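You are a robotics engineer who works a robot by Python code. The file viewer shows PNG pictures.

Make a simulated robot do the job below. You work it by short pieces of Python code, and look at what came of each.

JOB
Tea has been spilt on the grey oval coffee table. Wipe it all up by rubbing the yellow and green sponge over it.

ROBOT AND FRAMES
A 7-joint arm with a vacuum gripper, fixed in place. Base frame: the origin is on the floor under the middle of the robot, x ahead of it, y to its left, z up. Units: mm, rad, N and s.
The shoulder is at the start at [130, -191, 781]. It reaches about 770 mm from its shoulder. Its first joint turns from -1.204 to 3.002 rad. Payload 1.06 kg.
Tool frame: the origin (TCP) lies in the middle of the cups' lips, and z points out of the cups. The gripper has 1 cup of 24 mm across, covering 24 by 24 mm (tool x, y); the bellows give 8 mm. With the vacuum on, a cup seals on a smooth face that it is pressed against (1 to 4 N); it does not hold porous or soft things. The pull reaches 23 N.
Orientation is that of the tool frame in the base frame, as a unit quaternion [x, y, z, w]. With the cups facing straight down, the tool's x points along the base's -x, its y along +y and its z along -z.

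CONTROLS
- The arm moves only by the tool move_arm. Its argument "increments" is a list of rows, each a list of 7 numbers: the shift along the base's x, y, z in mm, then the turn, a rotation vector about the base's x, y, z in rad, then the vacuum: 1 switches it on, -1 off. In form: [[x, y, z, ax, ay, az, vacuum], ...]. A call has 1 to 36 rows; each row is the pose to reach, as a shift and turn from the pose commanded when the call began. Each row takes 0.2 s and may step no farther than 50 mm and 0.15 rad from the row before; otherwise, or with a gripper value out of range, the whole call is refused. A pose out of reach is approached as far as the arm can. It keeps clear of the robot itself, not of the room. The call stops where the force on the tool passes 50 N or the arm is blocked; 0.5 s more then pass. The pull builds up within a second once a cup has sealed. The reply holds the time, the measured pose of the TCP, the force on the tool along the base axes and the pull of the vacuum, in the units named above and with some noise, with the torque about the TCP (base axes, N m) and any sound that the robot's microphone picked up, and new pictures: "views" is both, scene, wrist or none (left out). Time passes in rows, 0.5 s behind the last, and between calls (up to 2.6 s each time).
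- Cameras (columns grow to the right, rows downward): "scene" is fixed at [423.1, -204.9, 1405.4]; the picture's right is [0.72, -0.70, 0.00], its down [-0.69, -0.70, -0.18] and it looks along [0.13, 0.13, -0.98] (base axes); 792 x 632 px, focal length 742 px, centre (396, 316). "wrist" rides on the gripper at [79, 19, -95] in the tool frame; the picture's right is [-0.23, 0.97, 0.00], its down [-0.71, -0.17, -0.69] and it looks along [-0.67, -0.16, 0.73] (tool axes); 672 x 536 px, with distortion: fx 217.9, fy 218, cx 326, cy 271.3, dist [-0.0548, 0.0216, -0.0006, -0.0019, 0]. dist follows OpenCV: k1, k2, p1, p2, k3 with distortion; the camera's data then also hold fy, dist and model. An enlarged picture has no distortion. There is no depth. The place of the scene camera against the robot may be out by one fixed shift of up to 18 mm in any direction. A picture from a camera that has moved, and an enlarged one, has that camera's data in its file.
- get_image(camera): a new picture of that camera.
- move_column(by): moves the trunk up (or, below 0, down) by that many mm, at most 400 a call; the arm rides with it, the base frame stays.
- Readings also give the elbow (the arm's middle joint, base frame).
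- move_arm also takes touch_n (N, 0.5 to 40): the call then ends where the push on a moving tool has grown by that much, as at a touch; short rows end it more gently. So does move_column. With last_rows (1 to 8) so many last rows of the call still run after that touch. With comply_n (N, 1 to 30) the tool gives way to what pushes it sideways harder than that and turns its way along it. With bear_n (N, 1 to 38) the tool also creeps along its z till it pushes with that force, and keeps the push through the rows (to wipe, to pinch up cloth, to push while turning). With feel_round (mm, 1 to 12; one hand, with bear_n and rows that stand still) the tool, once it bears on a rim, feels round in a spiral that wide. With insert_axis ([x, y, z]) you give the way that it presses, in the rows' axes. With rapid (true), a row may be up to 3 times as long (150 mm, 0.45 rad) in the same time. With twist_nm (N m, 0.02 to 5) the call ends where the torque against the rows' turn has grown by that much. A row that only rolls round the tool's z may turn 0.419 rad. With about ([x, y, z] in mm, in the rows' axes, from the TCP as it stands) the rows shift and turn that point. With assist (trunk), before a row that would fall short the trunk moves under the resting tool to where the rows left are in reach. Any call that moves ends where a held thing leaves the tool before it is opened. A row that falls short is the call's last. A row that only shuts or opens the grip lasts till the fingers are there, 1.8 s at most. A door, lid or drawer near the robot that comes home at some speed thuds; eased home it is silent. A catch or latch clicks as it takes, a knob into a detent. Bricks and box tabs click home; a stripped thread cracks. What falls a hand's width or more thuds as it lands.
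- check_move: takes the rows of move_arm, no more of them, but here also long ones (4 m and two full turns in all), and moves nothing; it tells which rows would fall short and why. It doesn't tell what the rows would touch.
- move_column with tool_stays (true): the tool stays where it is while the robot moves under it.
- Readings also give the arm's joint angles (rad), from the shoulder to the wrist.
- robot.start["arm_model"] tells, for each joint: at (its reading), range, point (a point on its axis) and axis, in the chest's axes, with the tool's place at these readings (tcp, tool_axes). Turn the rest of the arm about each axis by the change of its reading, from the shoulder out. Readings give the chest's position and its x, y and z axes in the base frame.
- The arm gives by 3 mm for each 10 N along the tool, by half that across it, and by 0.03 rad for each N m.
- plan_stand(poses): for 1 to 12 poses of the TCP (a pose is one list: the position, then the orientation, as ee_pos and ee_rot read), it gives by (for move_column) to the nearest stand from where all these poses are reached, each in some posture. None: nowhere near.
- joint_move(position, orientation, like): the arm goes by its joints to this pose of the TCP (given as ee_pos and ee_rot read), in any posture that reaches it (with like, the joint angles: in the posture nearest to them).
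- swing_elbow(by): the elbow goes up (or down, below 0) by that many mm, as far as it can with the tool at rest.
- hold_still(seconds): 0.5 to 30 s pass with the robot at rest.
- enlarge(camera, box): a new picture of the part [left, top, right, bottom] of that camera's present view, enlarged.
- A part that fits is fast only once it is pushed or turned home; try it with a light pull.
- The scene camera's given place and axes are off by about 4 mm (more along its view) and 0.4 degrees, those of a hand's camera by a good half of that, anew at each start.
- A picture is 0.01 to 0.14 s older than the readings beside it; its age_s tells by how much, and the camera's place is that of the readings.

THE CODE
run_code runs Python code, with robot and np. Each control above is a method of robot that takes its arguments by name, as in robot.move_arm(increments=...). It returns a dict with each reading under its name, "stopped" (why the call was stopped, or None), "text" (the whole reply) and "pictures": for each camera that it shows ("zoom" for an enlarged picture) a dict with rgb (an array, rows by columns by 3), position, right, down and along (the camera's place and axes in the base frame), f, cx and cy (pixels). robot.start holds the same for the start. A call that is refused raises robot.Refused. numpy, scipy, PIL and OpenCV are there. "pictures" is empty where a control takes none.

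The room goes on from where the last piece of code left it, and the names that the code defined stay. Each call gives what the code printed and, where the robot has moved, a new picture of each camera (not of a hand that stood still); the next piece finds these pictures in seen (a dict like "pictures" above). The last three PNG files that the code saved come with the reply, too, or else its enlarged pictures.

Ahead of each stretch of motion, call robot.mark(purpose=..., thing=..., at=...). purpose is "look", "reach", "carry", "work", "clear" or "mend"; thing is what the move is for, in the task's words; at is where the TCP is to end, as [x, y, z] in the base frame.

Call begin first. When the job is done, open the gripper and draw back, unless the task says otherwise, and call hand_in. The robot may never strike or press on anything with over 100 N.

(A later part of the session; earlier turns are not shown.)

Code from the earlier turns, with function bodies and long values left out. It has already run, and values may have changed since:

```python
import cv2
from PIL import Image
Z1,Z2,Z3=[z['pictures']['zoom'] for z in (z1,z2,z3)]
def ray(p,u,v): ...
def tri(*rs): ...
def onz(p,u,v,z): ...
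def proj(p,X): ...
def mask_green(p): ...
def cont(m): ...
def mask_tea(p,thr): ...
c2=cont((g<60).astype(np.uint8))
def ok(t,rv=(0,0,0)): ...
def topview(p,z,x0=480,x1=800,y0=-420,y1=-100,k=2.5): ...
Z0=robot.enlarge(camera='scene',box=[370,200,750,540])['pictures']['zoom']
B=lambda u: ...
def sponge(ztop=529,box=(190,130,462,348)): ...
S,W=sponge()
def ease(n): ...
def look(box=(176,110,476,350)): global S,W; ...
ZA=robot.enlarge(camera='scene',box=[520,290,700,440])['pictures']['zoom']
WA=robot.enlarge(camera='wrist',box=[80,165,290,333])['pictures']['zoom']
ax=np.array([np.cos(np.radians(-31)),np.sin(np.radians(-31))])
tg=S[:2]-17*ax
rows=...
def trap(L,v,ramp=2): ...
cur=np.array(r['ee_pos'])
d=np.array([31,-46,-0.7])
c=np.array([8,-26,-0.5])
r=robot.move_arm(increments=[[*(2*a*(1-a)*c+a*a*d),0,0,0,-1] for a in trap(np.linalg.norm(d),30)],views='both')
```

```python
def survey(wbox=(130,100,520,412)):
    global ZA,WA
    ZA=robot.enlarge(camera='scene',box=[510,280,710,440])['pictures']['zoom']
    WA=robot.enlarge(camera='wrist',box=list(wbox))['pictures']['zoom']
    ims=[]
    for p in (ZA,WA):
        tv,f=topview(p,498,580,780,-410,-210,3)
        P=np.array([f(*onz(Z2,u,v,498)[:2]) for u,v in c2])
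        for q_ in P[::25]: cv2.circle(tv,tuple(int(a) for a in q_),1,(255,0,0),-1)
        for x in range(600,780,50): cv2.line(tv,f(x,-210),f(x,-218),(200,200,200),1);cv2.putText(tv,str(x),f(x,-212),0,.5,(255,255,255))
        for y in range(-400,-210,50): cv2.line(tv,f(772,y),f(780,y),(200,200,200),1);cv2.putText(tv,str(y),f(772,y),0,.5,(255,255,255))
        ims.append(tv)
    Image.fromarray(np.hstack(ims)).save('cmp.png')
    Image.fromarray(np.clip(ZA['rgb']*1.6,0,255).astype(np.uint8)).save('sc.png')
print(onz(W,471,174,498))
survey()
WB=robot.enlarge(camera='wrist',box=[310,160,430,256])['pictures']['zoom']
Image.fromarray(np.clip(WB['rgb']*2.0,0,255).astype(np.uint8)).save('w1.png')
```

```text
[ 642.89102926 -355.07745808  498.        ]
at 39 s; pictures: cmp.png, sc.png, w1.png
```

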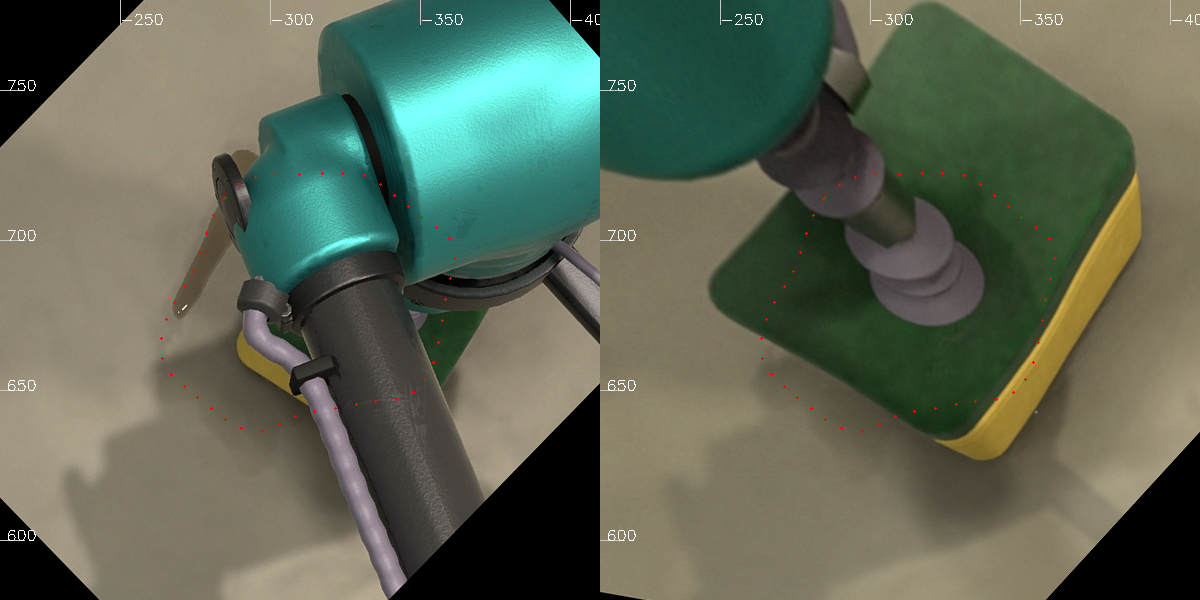

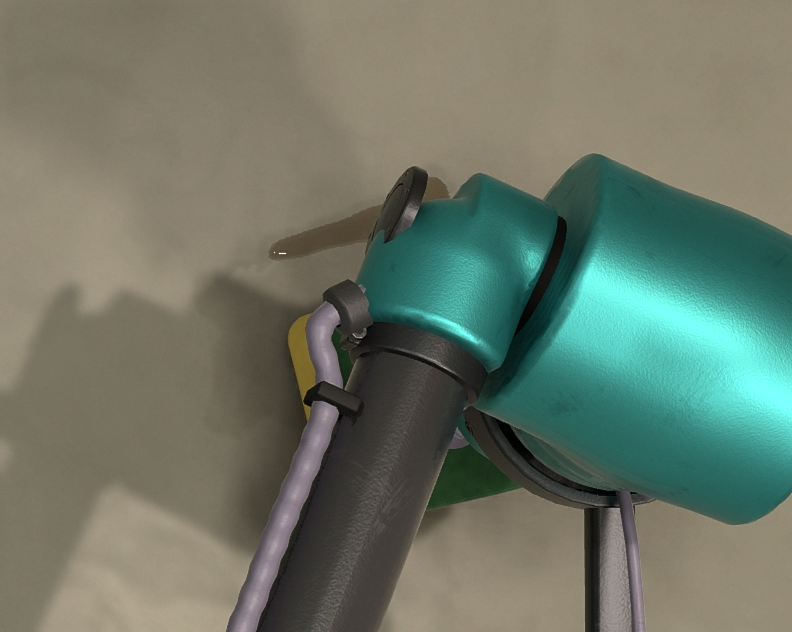

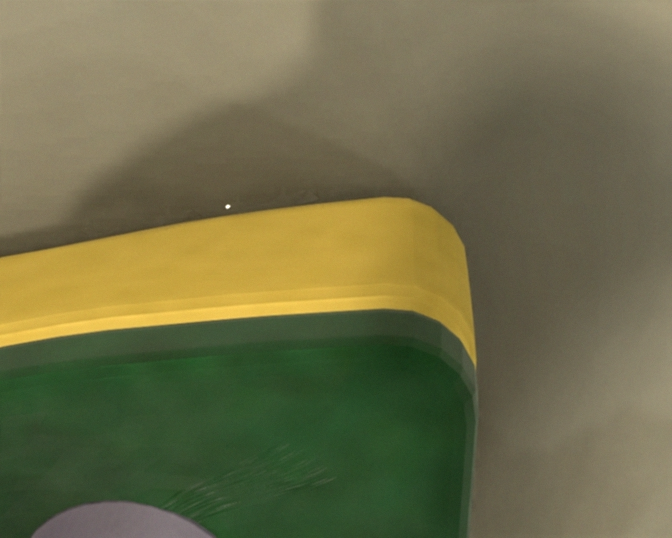

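```python
from scipy.interpolate import CubicSpline
def stroke(way,v=28,dz=0,rot=0):
    cur=np.array(r['ee_pos'])
    P=np.r_[[cur[:2]],np.array(way,float)]
    t=np.r_[0,np.cumsum(np.linalg.norm(np.diff(P,axis=0),axis=1)**0.7)]
    cs=CubicSpline(t,P,bc_type='natural');tt=np.linspace(0,t[-1],500);Q=cs(tt)
    L=np.r_[0,np.cumsum(np.linalg.norm(np.diff(Q,axis=0),axis=1))]
    return [[*(cs(np.interp(a*L[-1],L,tt))-cur[:2]),dz*min(1,3*a),0,0,rot*a,-1] for a in trap(L[-1],v)]
rows=stroke([(667,-353),(671,-357),(682,-340),(692,-316)])
print(np.round(rows,1)[:,:2].tolist(),robot.check_move(increments=rows)['text'])
robot.mark(purpose='work',thing='spilt tea, with the sponge',at=[692,-316,522.5])
r=robot.move_arm(increments=rows,views='both')
print(r['text']);look((140,120,440,360))
```

```text
[[-1.0, -1.4], [-3.0, -4.4], [-4.4, -9.5], [-1.4, -13.8], [3.2, -12.2], [6.1, -7.7], [8.4, -2.8], [10.4, 2.1], [12.4, 7.1], [14.4, 12.1], [16.5, 17.0], [18.6, 22.0], [20.0, 25.3], [20.7, 26.9]] every row is in reach
clock: 42.3
ee_pos: [692.3, -318.2, 521.6]
ee_rot: [-0.507, 0.862, -0.001, 0.001]
contact_force: [-2.9, -2.4, 4.9]
torque: [-0.05, -0.03, -0.04]
pull: 0.0
joint angles: [2.204, 0.524, -1.517, 0.826, 1.484, -1.452, -0.761]
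elbow: [404.6, -315.7, 738.7]
joints allow a turn about the tool's z of: [3.665, -2.094]
trunk travel left (down, up): [-82.0, 410.0]
chest position: [116.7, 0.5, 796.3]
chest axes: [[0.7002, -0.0001, -0.7139], [0.0, 1.0, -0.0001], [0.7139, 0.0001, 0.7002]]
sponge [ 704.9 -337.8   46.9  106.4   59.9] [ 12.6 -19.6]
at 42 s; pictures: scene, wrist, w1.png
```

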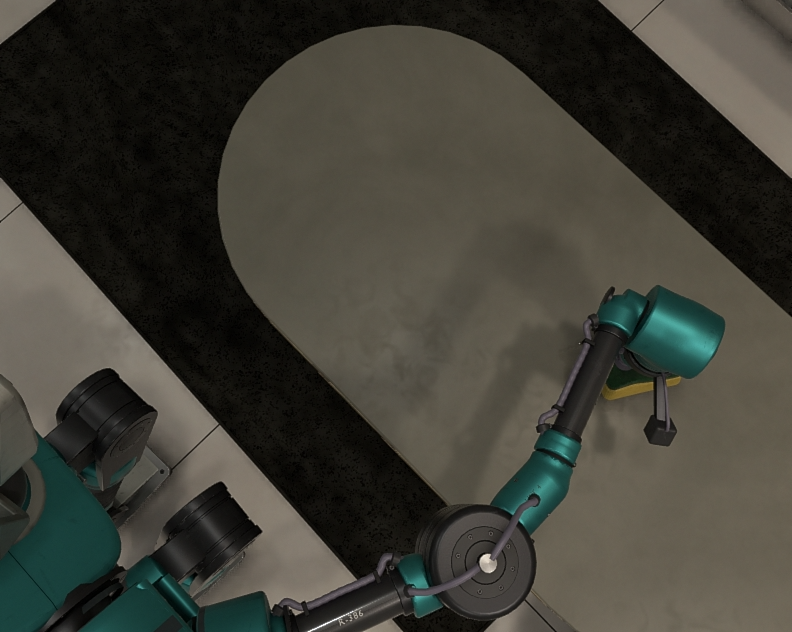

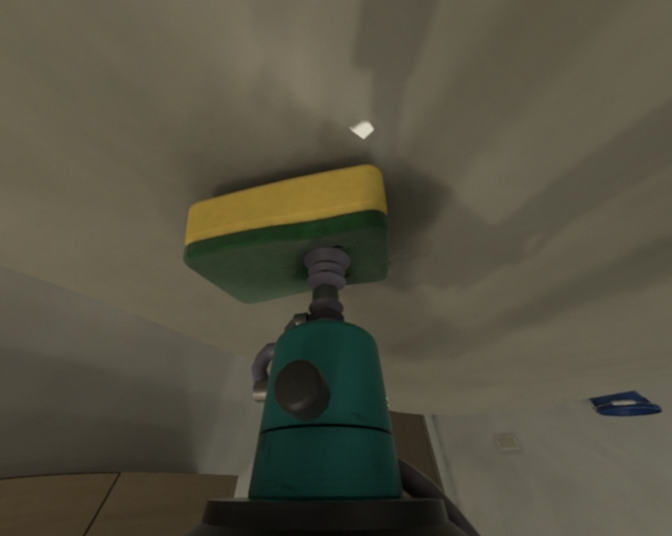

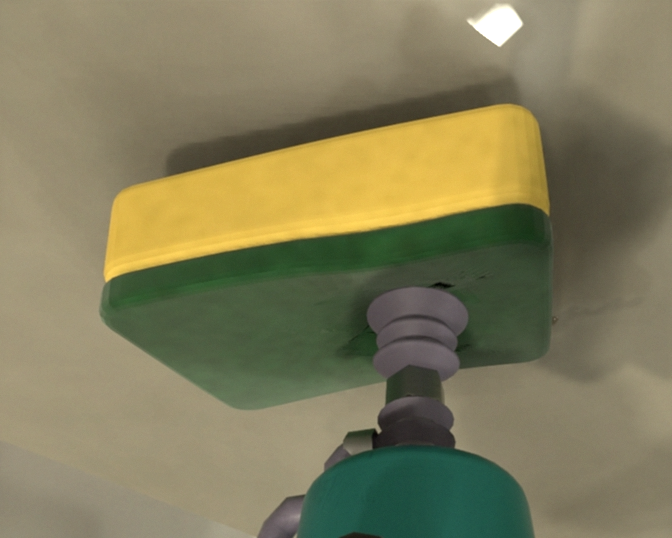

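```python
print(onz(W,498,22,498), onz(W,555,320,498), onz(W,640,302,498))
survey((200,60,520,316))
WB=robot.enlarge(camera='wrist',box=[300,85,420,181])['pictures']['zoom']
Image.fromarray(np.clip((WB['rgb']-30.)*3.0,0,255).astype(np.uint8)).save('w1.png')
```

```text
[ 638.59772449 -353.03538284  498.        ] [ 673.70999393 -272.29731789  498.        ] [ 649.63585893 -260.60632122  498.        ]
at 42 s; pictures: cmp.png, sc.png, w1.png
```

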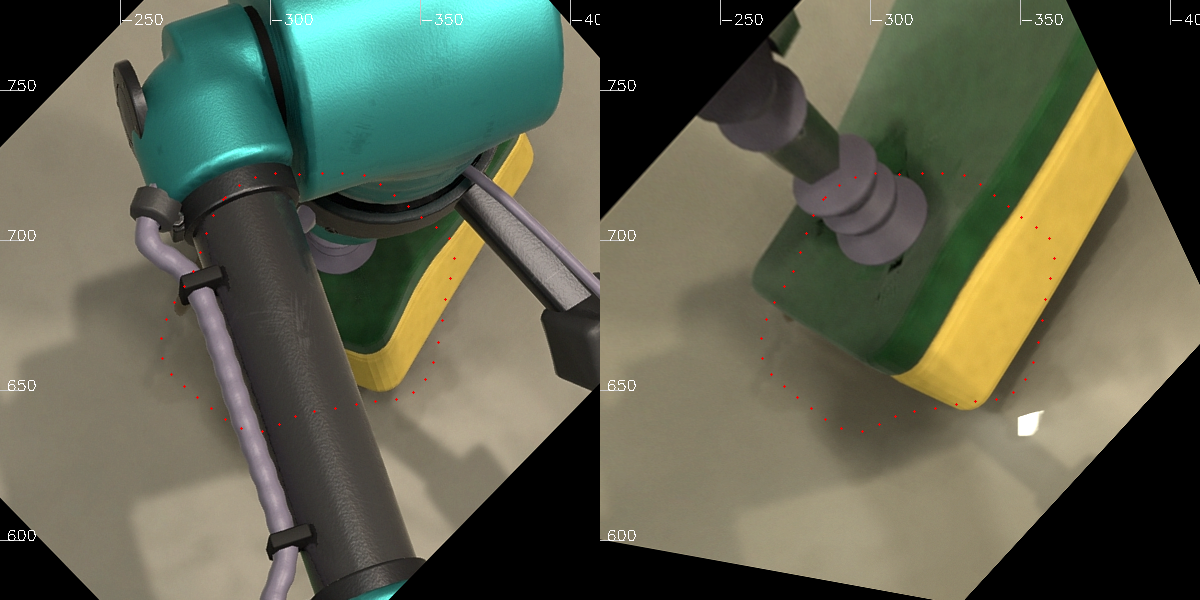

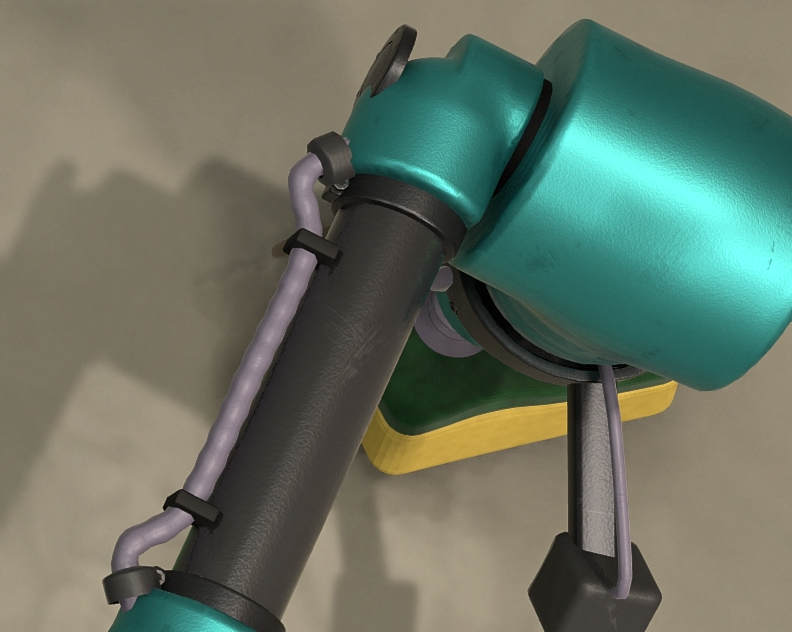

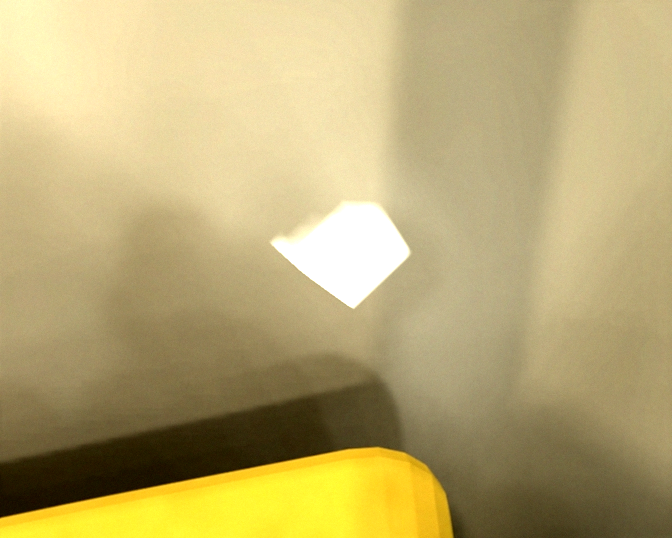

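```python
cur=np.array(r['ee_pos'])
path=[(-1.5,-1.5,0),(-5,-5,0),(-9,-9,0.5),(-12,-12,2),(-13.5,-13.5,5.5),(-13.5,-14.5,10),(-11.5,-16,14),(-8,-18,15.5),(-5,-19.5,15.5),(-4,-20,15)]
rows=[[*p,0,0,0,-1] for p in path]
print(robot.check_move(increments=rows)['text'])
robot.mark(purpose='mend',thing='yellow and green sponge',at=list(cur+path[-1]))
r=robot.move_arm(increments=rows,views='both')
print(r['text']);look()
```

```text
every row is in reach
clock: 44.7
ee_pos: [689.3, -338.5, 534.5]
ee_rot: [-0.508, 0.861, -0.001, 0.001]
contact_force: [-0.3, -0.7, -0.7]
torque: [0.0, 0.03, -0.02]
pull: 0.0
joint angles: [2.238, 0.569, -1.538, 0.845, 1.513, -1.468, -0.789]
elbow: [394.7, -329.3, 748.4]
joints allow a turn about the tool's z of: [3.84, -2.094]
trunk travel left (down, up): [-82.0, 410.0]
chest position: [117.1, 0.4, 796.0]
chest axes: [[0.6997, 0.0, -0.7145], [0.0, 1.0, 0.0], [0.7145, 0.0, 0.6997]]
sponge [ 693.9 -342.7   66.1   94.2   60. ] [ 4.6 -4.2]
at 45 s; pictures: scene, wrist, w1.png
```

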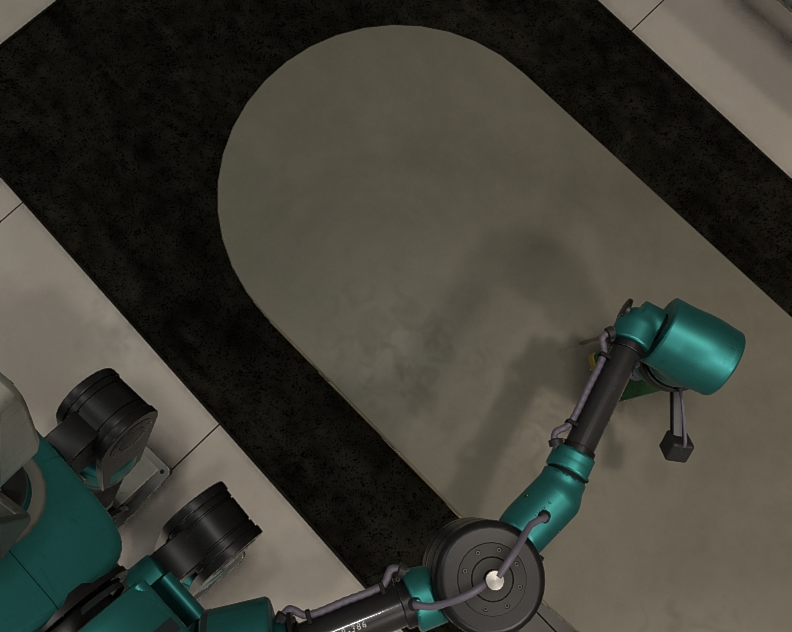

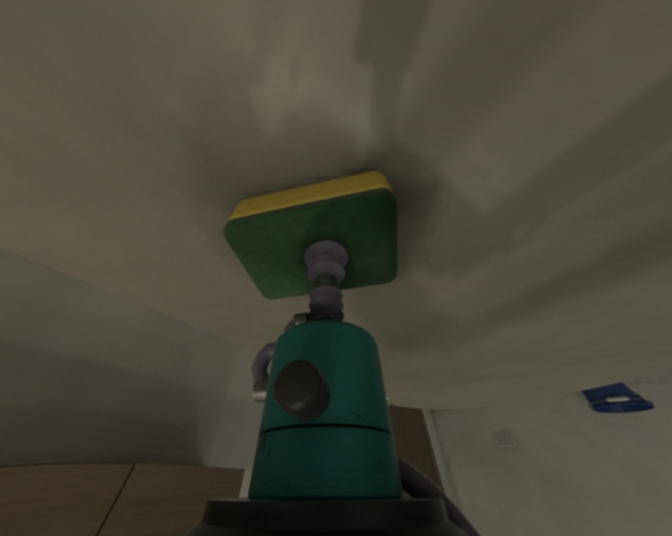

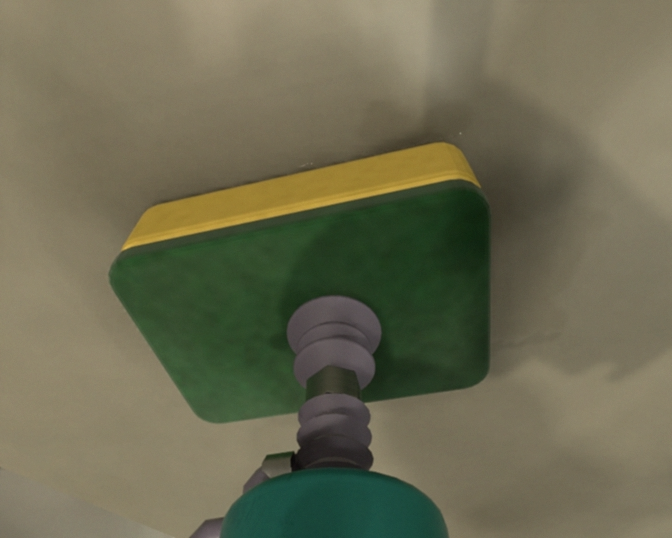

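```python
cur=np.array(r['ee_pos'])
d=np.array([693.5,-343])-cur[:2]
robot.mark(purpose='reach',thing='yellow and green sponge',at=[693.5,-343,522.5])
rows=[[*(d*a),z,0,0,0,-1] for a,z in ((.5,-0.5),(1,-2.5),(1,-5),(1,-7.5),(1,-10),(1,-12),(1,-14),(1,-16),(1,-18))]
r=robot.move_arm(increments=rows,touch_n=5,views='none')
print(r['text']);look()
if r['contact_force'][2]>2.5:
    robot.mark(purpose='work',thing='spilt tea, with the sponge',at=[640,-325,522])
    r=robot.move_arm(increments=stroke([(667,-335),(640,-325)],v=32),views='both')
    print(r['text']);look()
```

```text
clock: 47.2
ee_pos: [693.7, -343.1, 522.4]
ee_rot: [-0.508, 0.861, -0.002, 0.001]
contact_force: [-0.3, -0.2, 3.9]
torque: [0.01, 0.01, -0.01]
pull: 0.2
joint angles: [2.215, 0.508, -1.529, 0.714, 1.508, -1.447, -0.86]
elbow: [406.8, -311.0, 740.8]
joints allow a turn about the tool's z of: [3.84, -2.094]
trunk travel left (down, up): [-83.0, 410.0]
chest position: [116.8, 0.5, 796.0]
chest axes: [[0.7, -0.0001, -0.7142], [0.0, 1.0, -0.0002], [0.7142, 0.0001, 0.7]]
stopped in row 9: the force on the tool changed by as much as was asked; the commanded pose now lies on the row's line, as far along as the tool got
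sponge [ 693.7 -342.9   66.7   92.5   59.8] [0.  0.2]
clock: 49.7
ee_pos: [640.1, -324.8, 522.9]
ee_rot: [-0.508, 0.861, -0.001, 0.004]
contact_force: [4.2, -0.8, 4.2]
torque: [0.03, 0.02, 0.0]
pull: 0.1
joint angles: [2.175, 0.805, -1.511, 1.33, 1.459, -1.456, -0.538]
elbow: [356.8, -386.8, 740.6]
joints allow a turn about the tool's z of: [3.491, -2.443]
trunk travel left (down, up): [-83.0, 410.0]
chest position: [116.9, 0.5, 796.0]
chest axes: [[0.6999, 0.0, -0.7142], [0.0, 1.0, -0.0001], [0.7142, 0.0001, 0.6999]]
sponge [ 651.8 -324.6   73.9  102.3   66. ] [11.7  0.2]
at 50 s; pictures: scene, wrist, w1.png
```

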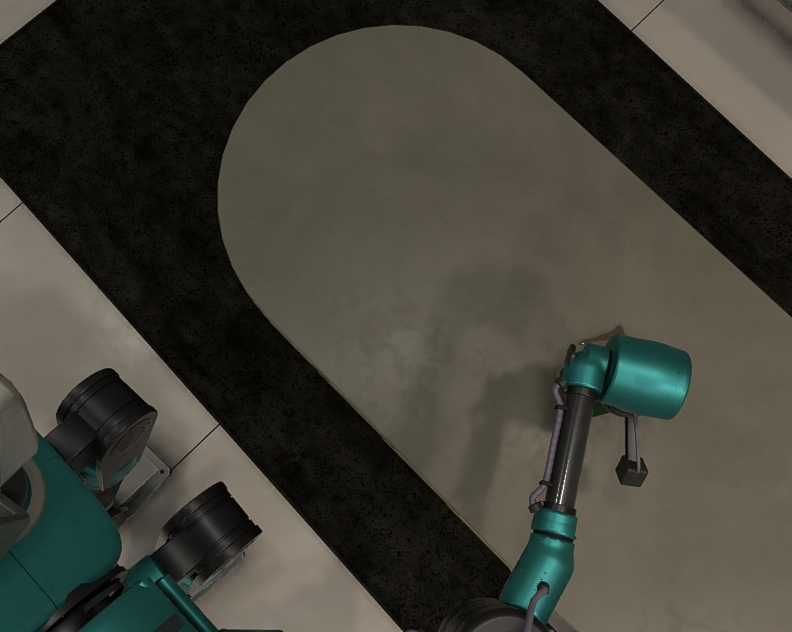

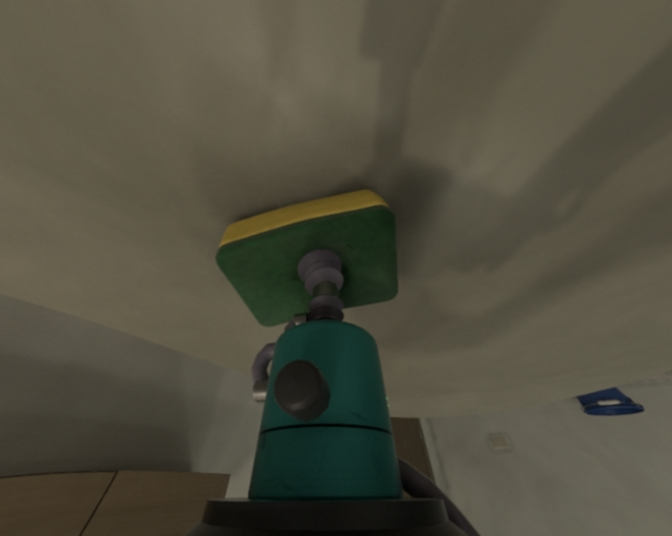

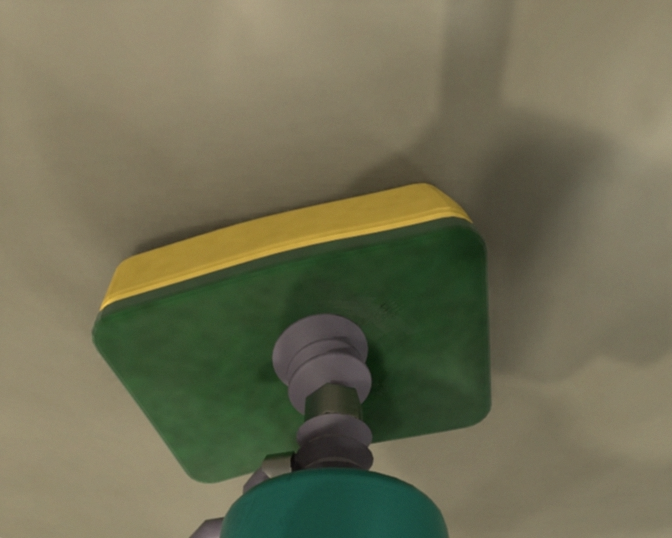

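```python
def legs(way,v=35,rots=None):
    cur=np.array(r['ee_pos'][:2]);a0=cur;rows=[];r0=0
    for i,w_ in enumerate(way):
        w_=np.array(w_,float);r1=rots[i] if rots else 0
        rows+=[[*(a0+(w_-a0)*a-cur),0,0,0,r0+(r1-r0)*a,-1] for a in trap(np.linalg.norm(w_-a0),v,1)]
        a0=w_;r0=r1
    return rows
rows=legs([(697,-323),(654,-271)])
print(len(rows),robot.check_move(increments=rows)['text'])
robot.mark(purpose='work',thing='spilt tea, with the sponge',at=[654,-271,522])
r=robot.move_arm(increments=rows,views='both')
print(r['text']);look()
```

```text
21 every row is in reach
clock: 54.3
ee_pos: [652.6, -270.8, 522.4]
ee_rot: [-0.507, 0.862, -0.002, 0.003]
contact_force: [1.6, -2.3, 5.2]
torque: [0.03, -0.01, 0.02]
pull: 0.1
joint angles: [2.183, 0.695, -1.527, 1.316, 1.45, -1.459, -0.44]
elbow: [375.9, -362.5, 738.1]
joints allow a turn about the tool's z of: [3.491, -2.443]
trunk travel left (down, up): [-83.0, 410.0]
chest position: [116.7, 0.4, 796.6]
chest axes: [[0.7003, 0.0, -0.7139], [0.0, 1.0, 0.0], [0.7139, 0.0, 0.7003]]
sponge [ 659.1 -279.9   63.7   98.5   64.9] [ 6.5 -9.1]
at 54 s; pictures: scene, wrist, w1.png
```

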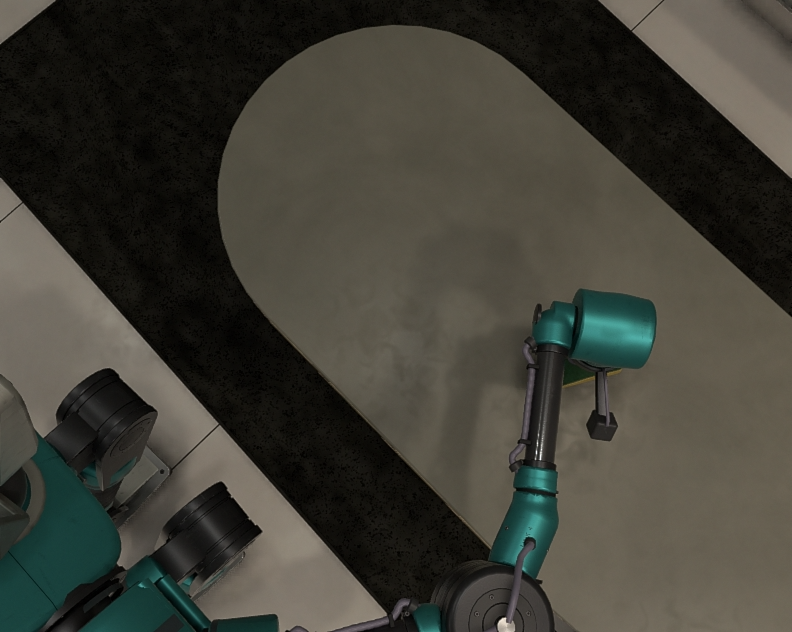

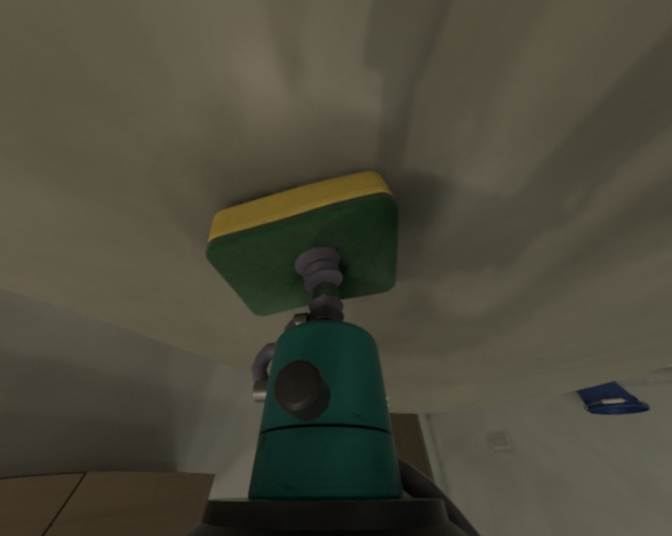

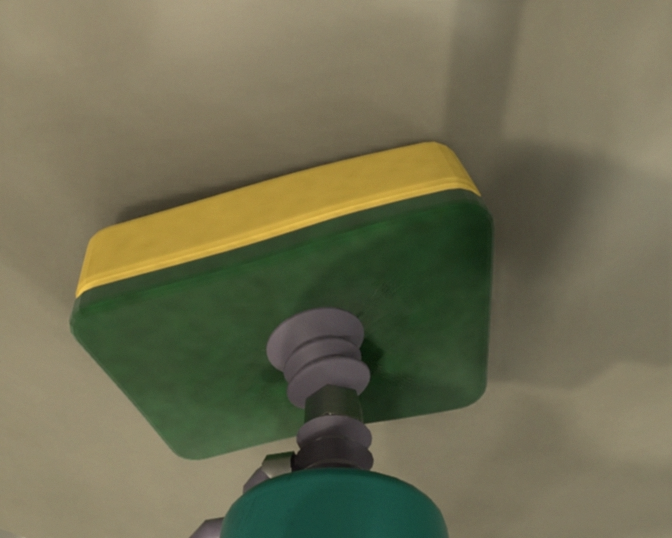

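```python
rows=legs([(706,-287),(608,-233)])
print(len(rows),robot.check_move(increments=rows)['text'])
robot.mark(purpose='work',thing='spilt tea, with the sponge',at=[608,-233,522])
r=robot.move_arm(increments=rows,views='both')
print(r['text']);look();survey((60,90,330,306))
```

```text
26 every row is in reach
clock: 59.7
ee_pos: [610.0, -232.5, 521.7]
ee_rot: [-0.507, 0.862, -0.002, 0.003]
contact_force: [2.0, -2.0, 4.7]
torque: [0.01, 0.0, -0.03]
pull: 0.0
joint angles: [2.159, 0.78, -1.522, 1.623, 1.414, -1.477, -0.218]
elbow: [360.2, -382.5, 737.2]
joints allow a turn about the tool's z of: [3.142, -2.793]
trunk travel left (down, up): [-83.0, 410.0]
chest position: [117.0, 0.4, 795.9]
chest axes: [[0.6998, 0.0, -0.7143], [0.0, 1.0, 0.0], [0.7143, 0.0, 0.6998]]
sponge [ 621.1 -236.9   70.3  100.2   65.8] [11.1 -4.4]
at 60 s; pictures: scene, wrist, w1.png, cmp.png, sc.png
```

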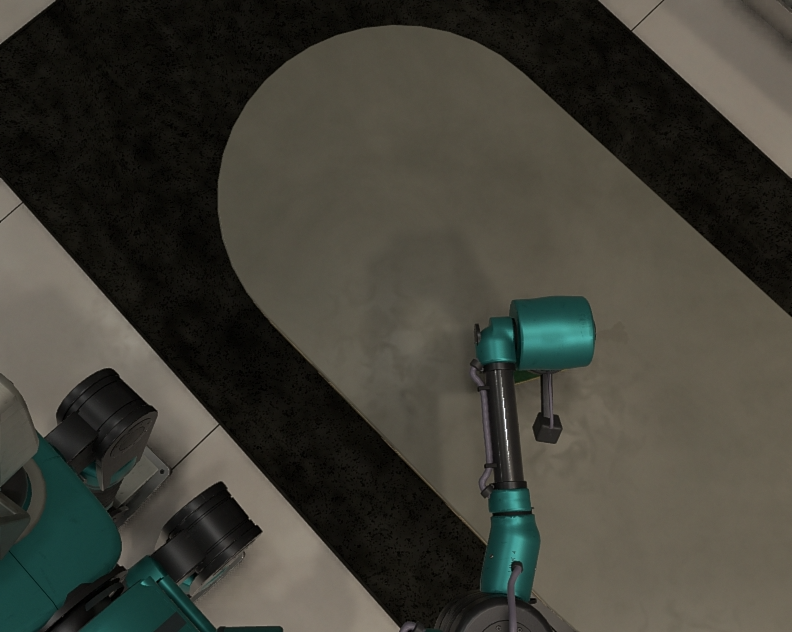

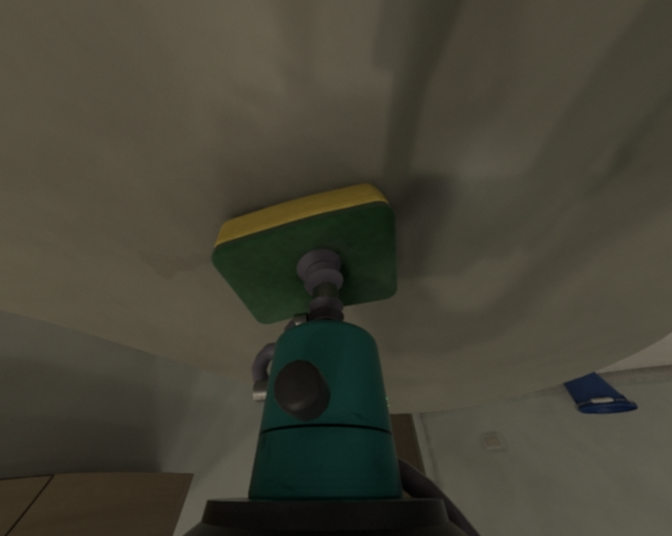

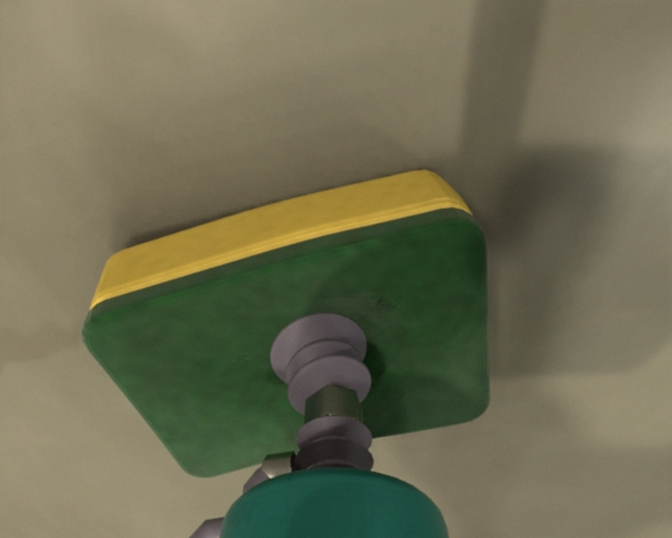

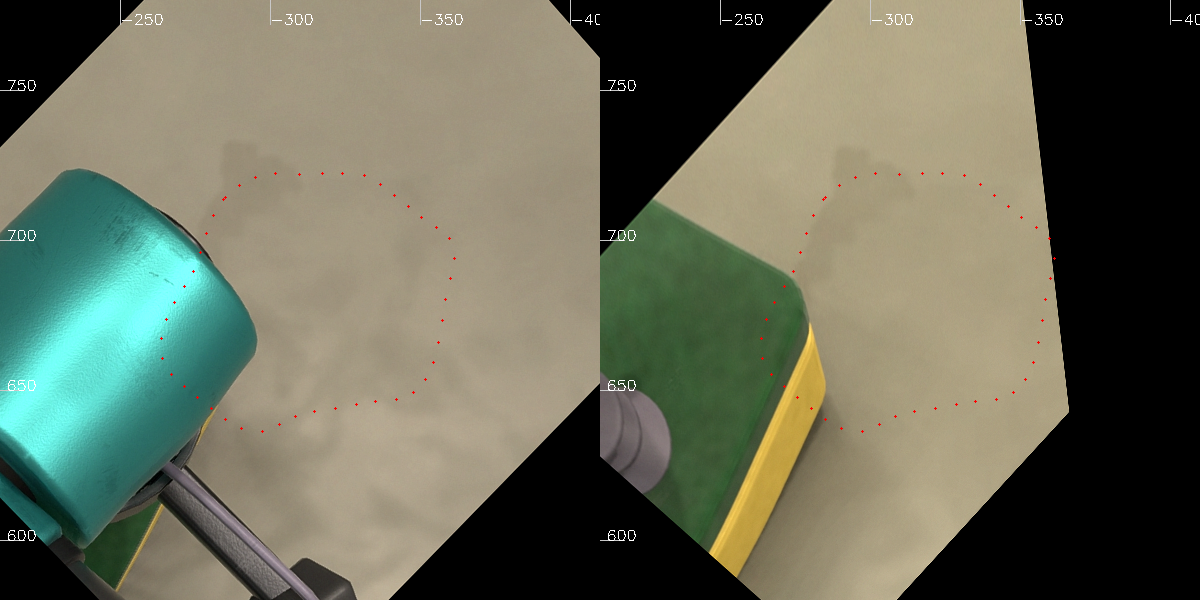

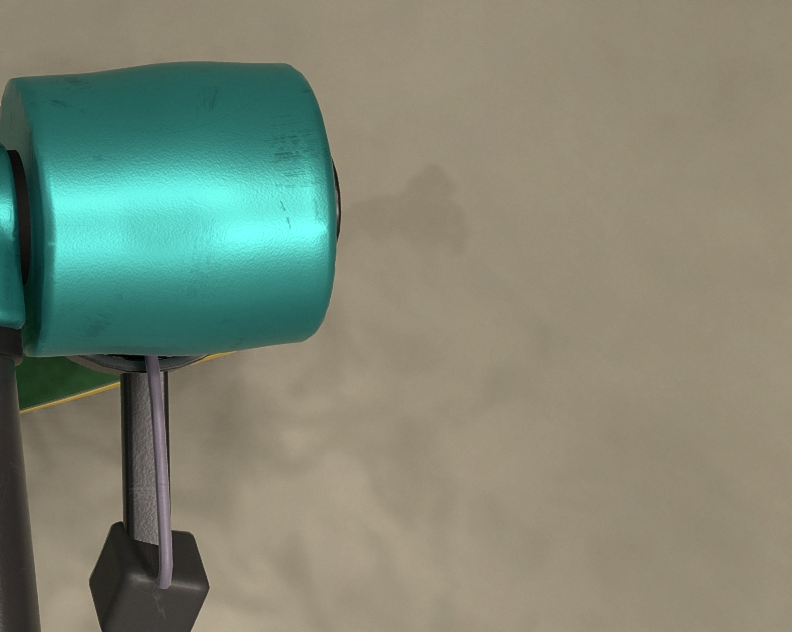

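```python
rows=legs([(707,-288),(668,-270),(704,-299),(596,-225)],v=48)
print(len(rows),robot.check_move(increments=rows)['text'])
robot.mark(purpose='work',thing='spilt tea, with the sponge',at=[596,-225,522])
r=robot.move_arm(increments=rows,views='both')
print(r['text']);look();survey((60,90,330,306))
```

```text
Traceback (most recent call last):
  File "code31", line 3, in <module>
    print(len(rows),robot.check_move(increments=rows)['text'])
                    ~~~~~~~~~~~~~~~~^^^^^^^^^^^^^^^^^
Refused: the rows must be a list of 1 to 36 entries
at 60 s; pictures: none, as the robot has not moved
```

```python
for v in range(48,70):
    rows=legs([(707,-288),(668,-270),(704,-299),(596,-225)],v=v)
    if len(rows)<=36: break
print(v,len(rows),robot.check_move(increments=rows)['text'])
robot.mark(purpose='work',thing='spilt tea, with the sponge',at=[596,-225,522])
r=robot.move_arm(increments=rows,views='both')
print(r['text']);look();survey((60,90,330,306))
```

```text
55 36 every row is in reach
clock: 67.3
ee_pos: [595.4, -225.8, 522.6]
ee_rot: [-0.507, 0.862, -0.002, 0.003]
contact_force: [1.8, -2.4, 4.1]
torque: [-0.02, 0.05, -0.05]
pull: 0.0
joint angles: [2.157, 0.808, -1.534, 1.71, 1.407, -1.473, -0.159]
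elbow: [354.0, -388.3, 735.8]
joints allow a turn about the tool's z of: [3.142, -2.793]
trunk travel left (down, up): [-83.0, 410.0]
chest position: [116.7, 0.4, 796.7]
chest axes: [[0.7003, 0.0, -0.7139], [0.0, 1.0, 0.0], [0.7139, 0.0, 0.7003]]
sponge [ 604.2 -230.1   70.   100.9   64.4] [ 8.8 -4.3]
at 67 s; pictures: scene, wrist, w1.png, cmp.png, sc.png
```

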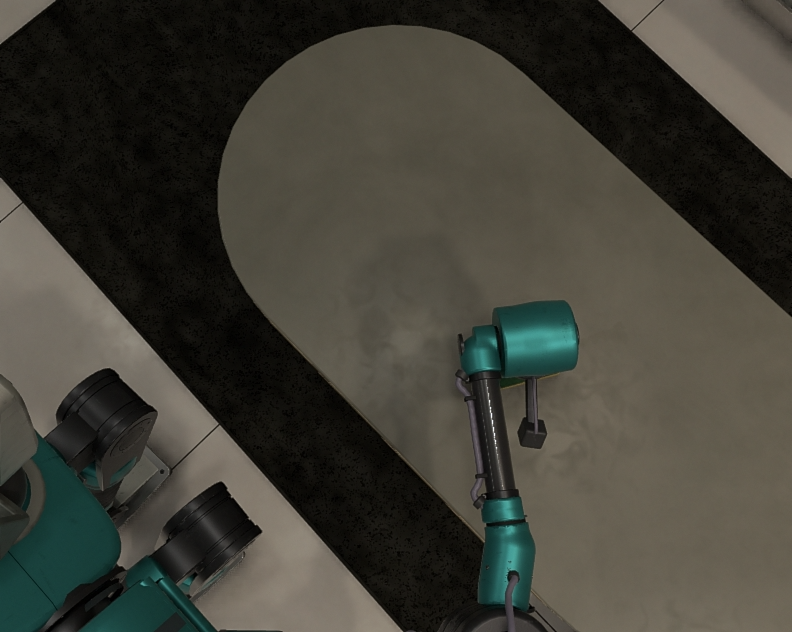

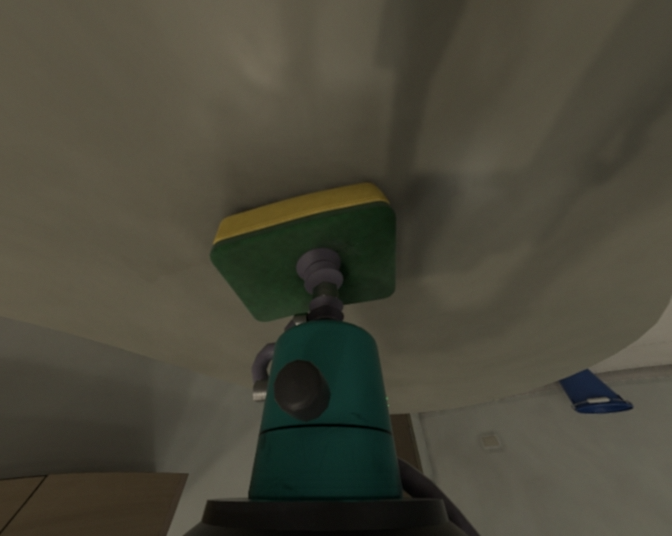

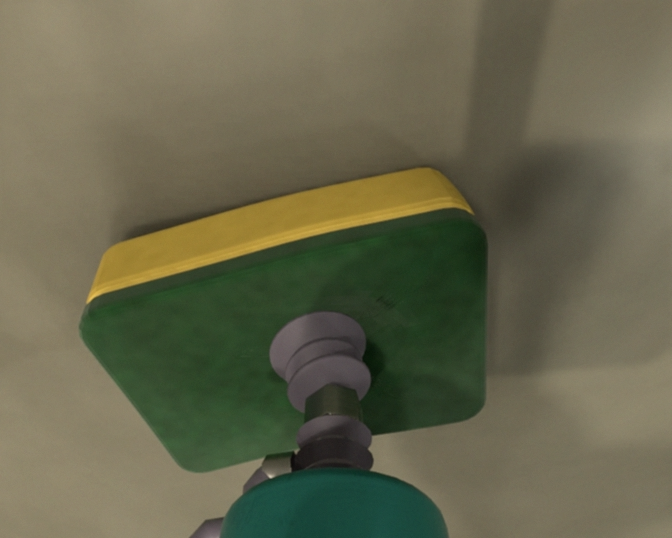

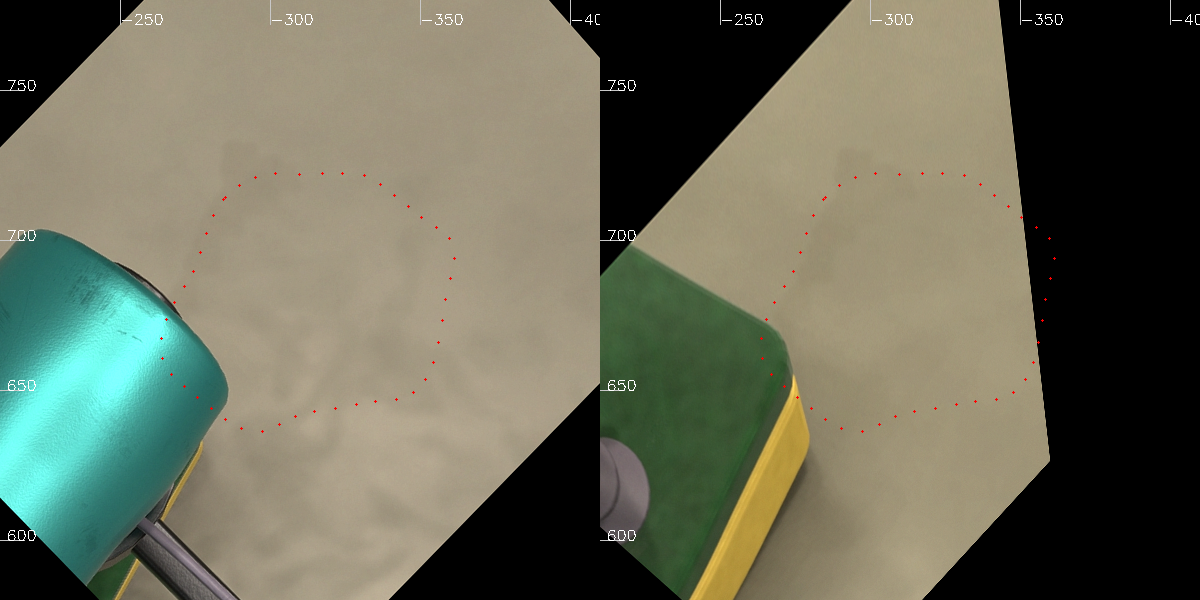

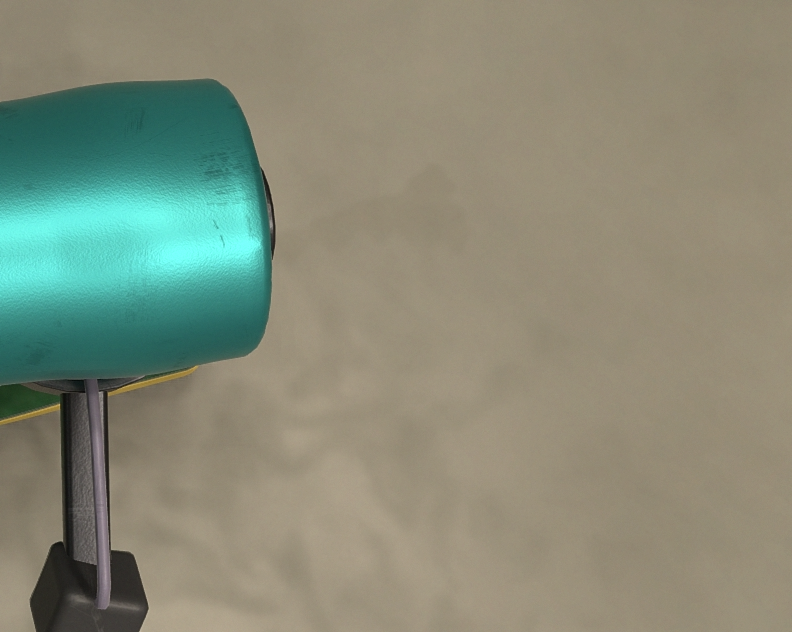

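```python
cur=np.array(r['ee_pos'])
d=np.array([555,-181,cur[2]])-cur;c=np.array([-30,15,0.])
rows=[[*(2*a*(1-a)*c+a*a*d),0,0,-1.13*b,-1] for a,b in zip(trap(64,26),1-(1-trap(64,26))**1.25)]
print(len(rows),np.abs(np.diff(np.array(rows)[:,5])).max(),robot.check_move(increments=rows)['text'])
robot.mark(purpose='carry',thing='yellow and green sponge',at=list(cur+d))
r=robot.move_arm(increments=rows,views='both')
print(r['text']);look();survey((130,230,330,390))
```

```text
15 0.10536783541282807 every row is in reach
clock: 70.6
ee_pos: [555.0, -181.9, 521.0]
ee_rot: [0.031, 1.0, -0.001, -0.001]
contact_force: [0.3, -3.3, 4.4]
torque: [0.01, 0.0, 0.02]
pull: 0.0
joint angles: [2.115, 0.81, -1.51, 1.913, 1.368, -1.517, 1.164]
elbow: [352.2, -389.3, 724.7]
joints allow a turn about the tool's z of: [1.92, -4.189]
trunk travel left (down, up): [-83.0, 410.0]
chest position: [116.9, 0.4, 796.2]
chest axes: [[0.7, 0.0, -0.7141], [0.0, 1.0, 0.0], [0.7141, 0.0, 0.7]]
sponge [ 558.5 -194.6   71.1  101.6    4.2] [  3.5 -12.7]
at 71 s; pictures: scene, wrist, w1.png, cmp.png, sc.png
```

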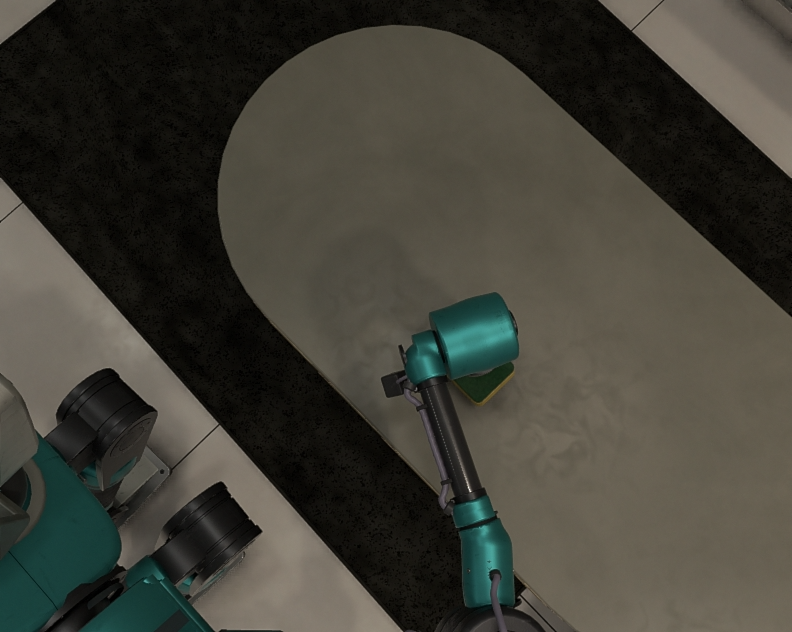

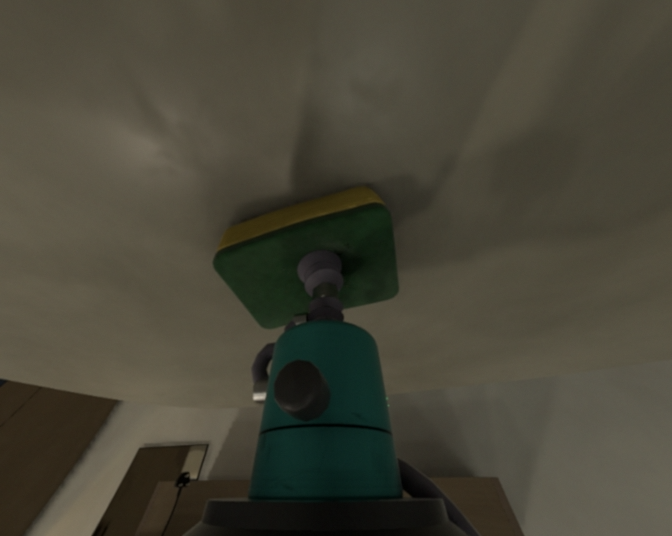

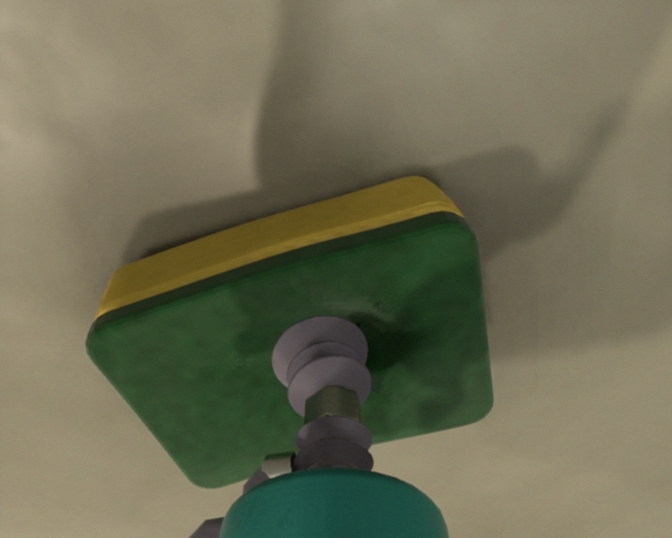

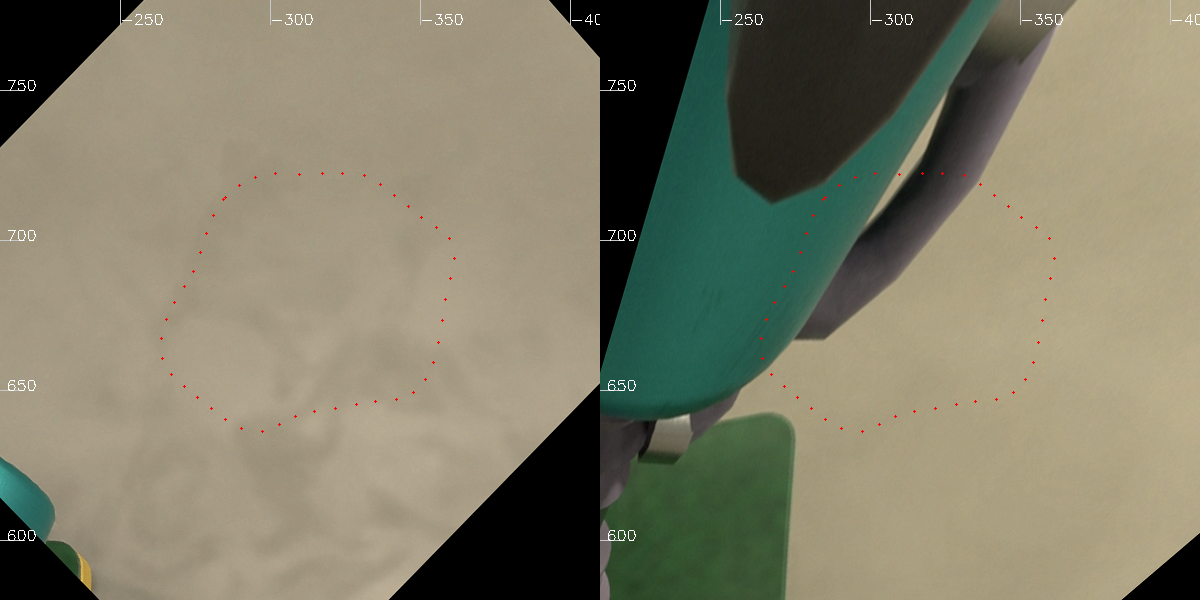

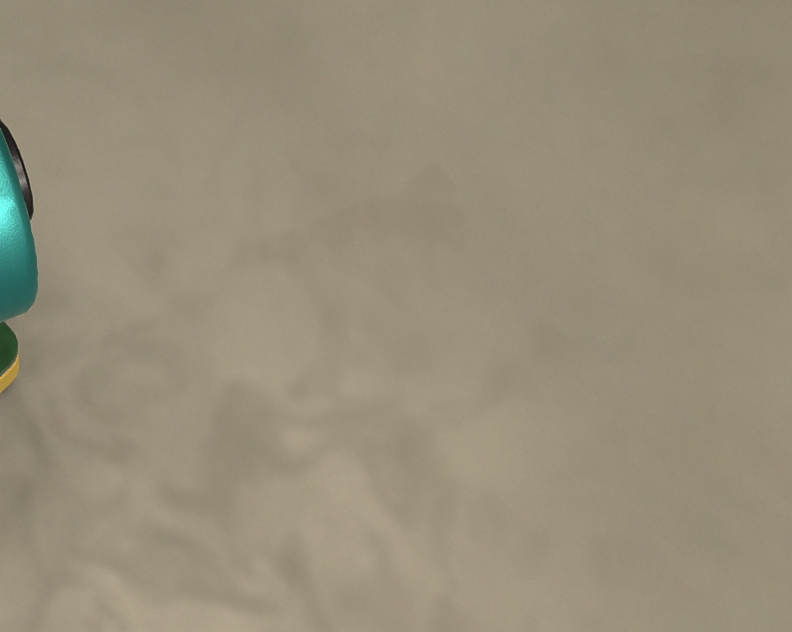

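```python
cur=np.array(r['ee_pos'])
path=[(0,-1.5,1.5),(0.5,-4,5),(1,-6,11),(0,-6,22),(-5,-5,42),(-18,-2,70),(-40,2,100),(-68,6,127),(-94,9,146),(-110,11,156),(-115,12,159)]
rows=[[*p,0,0,0,-1] for p in path]
print(robot.check_move(increments=rows)['text'])
robot.mark(purpose='clear',thing='yellow and green sponge',at=list(cur+path[-1]))
r=robot.move_arm(increments=rows,views='both')
print(r['text'])
ZF=robot.enlarge(camera='scene',box=[370,200,750,540])['pictures']['zoom']
Image.fromarray(np.clip(np.hstack([Z0['rgb'],ZF['rgb']])*1.7,0,255).astype(np.uint8)).save('cmp.png')
WF=robot.enlarge(camera='wrist',box=[190,180,390,340])['pictures']['zoom']
Image.fromarray(np.clip(WF['rgb']*1.7,0,255).astype(np.uint8)).save('w1.png')
ZS=robot.enlarge(camera='scene',box=[410,295,530,415])['pictures']['zoom']
print(cv2.minAreaRect(np.array([onz(ZS,u,v,524) for u,v in cont(mask_green(ZS))])[:,:2].astype(np.float32)))
```

```text
every row is in reach
clock: 73.2
ee_pos: [438.7, -168.9, 678.2]
ee_rot: [0.029, 1.0, -0.001, 0.0]
contact_force: [0.3, 0.0, 0.3]
torque: [0.03, 0.0, 0.02]
pull: 0.0
joint angles: [2.414, 0.983, -1.265, 2.4, 1.845, -1.782, 1.51]
elbow: [320.9, -425.7, 798.3]
joints allow a turn about the tool's z of: [1.396, -4.538]
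trunk travel left (down, up): [-83.0, 410.0]
chest position: [116.1, 0.5, 793.6]
chest axes: [[0.699, 0.0, -0.7151], [0.0, 1.0, 0.0], [0.7151, 0.0, 0.699]]
((562.4391479492188, -190.7980499267578), (94.11626434326172, 64.27201080322266), 87.88260650634766)
at 73 s; pictures: scene, wrist, cmp.png, w1.png
```

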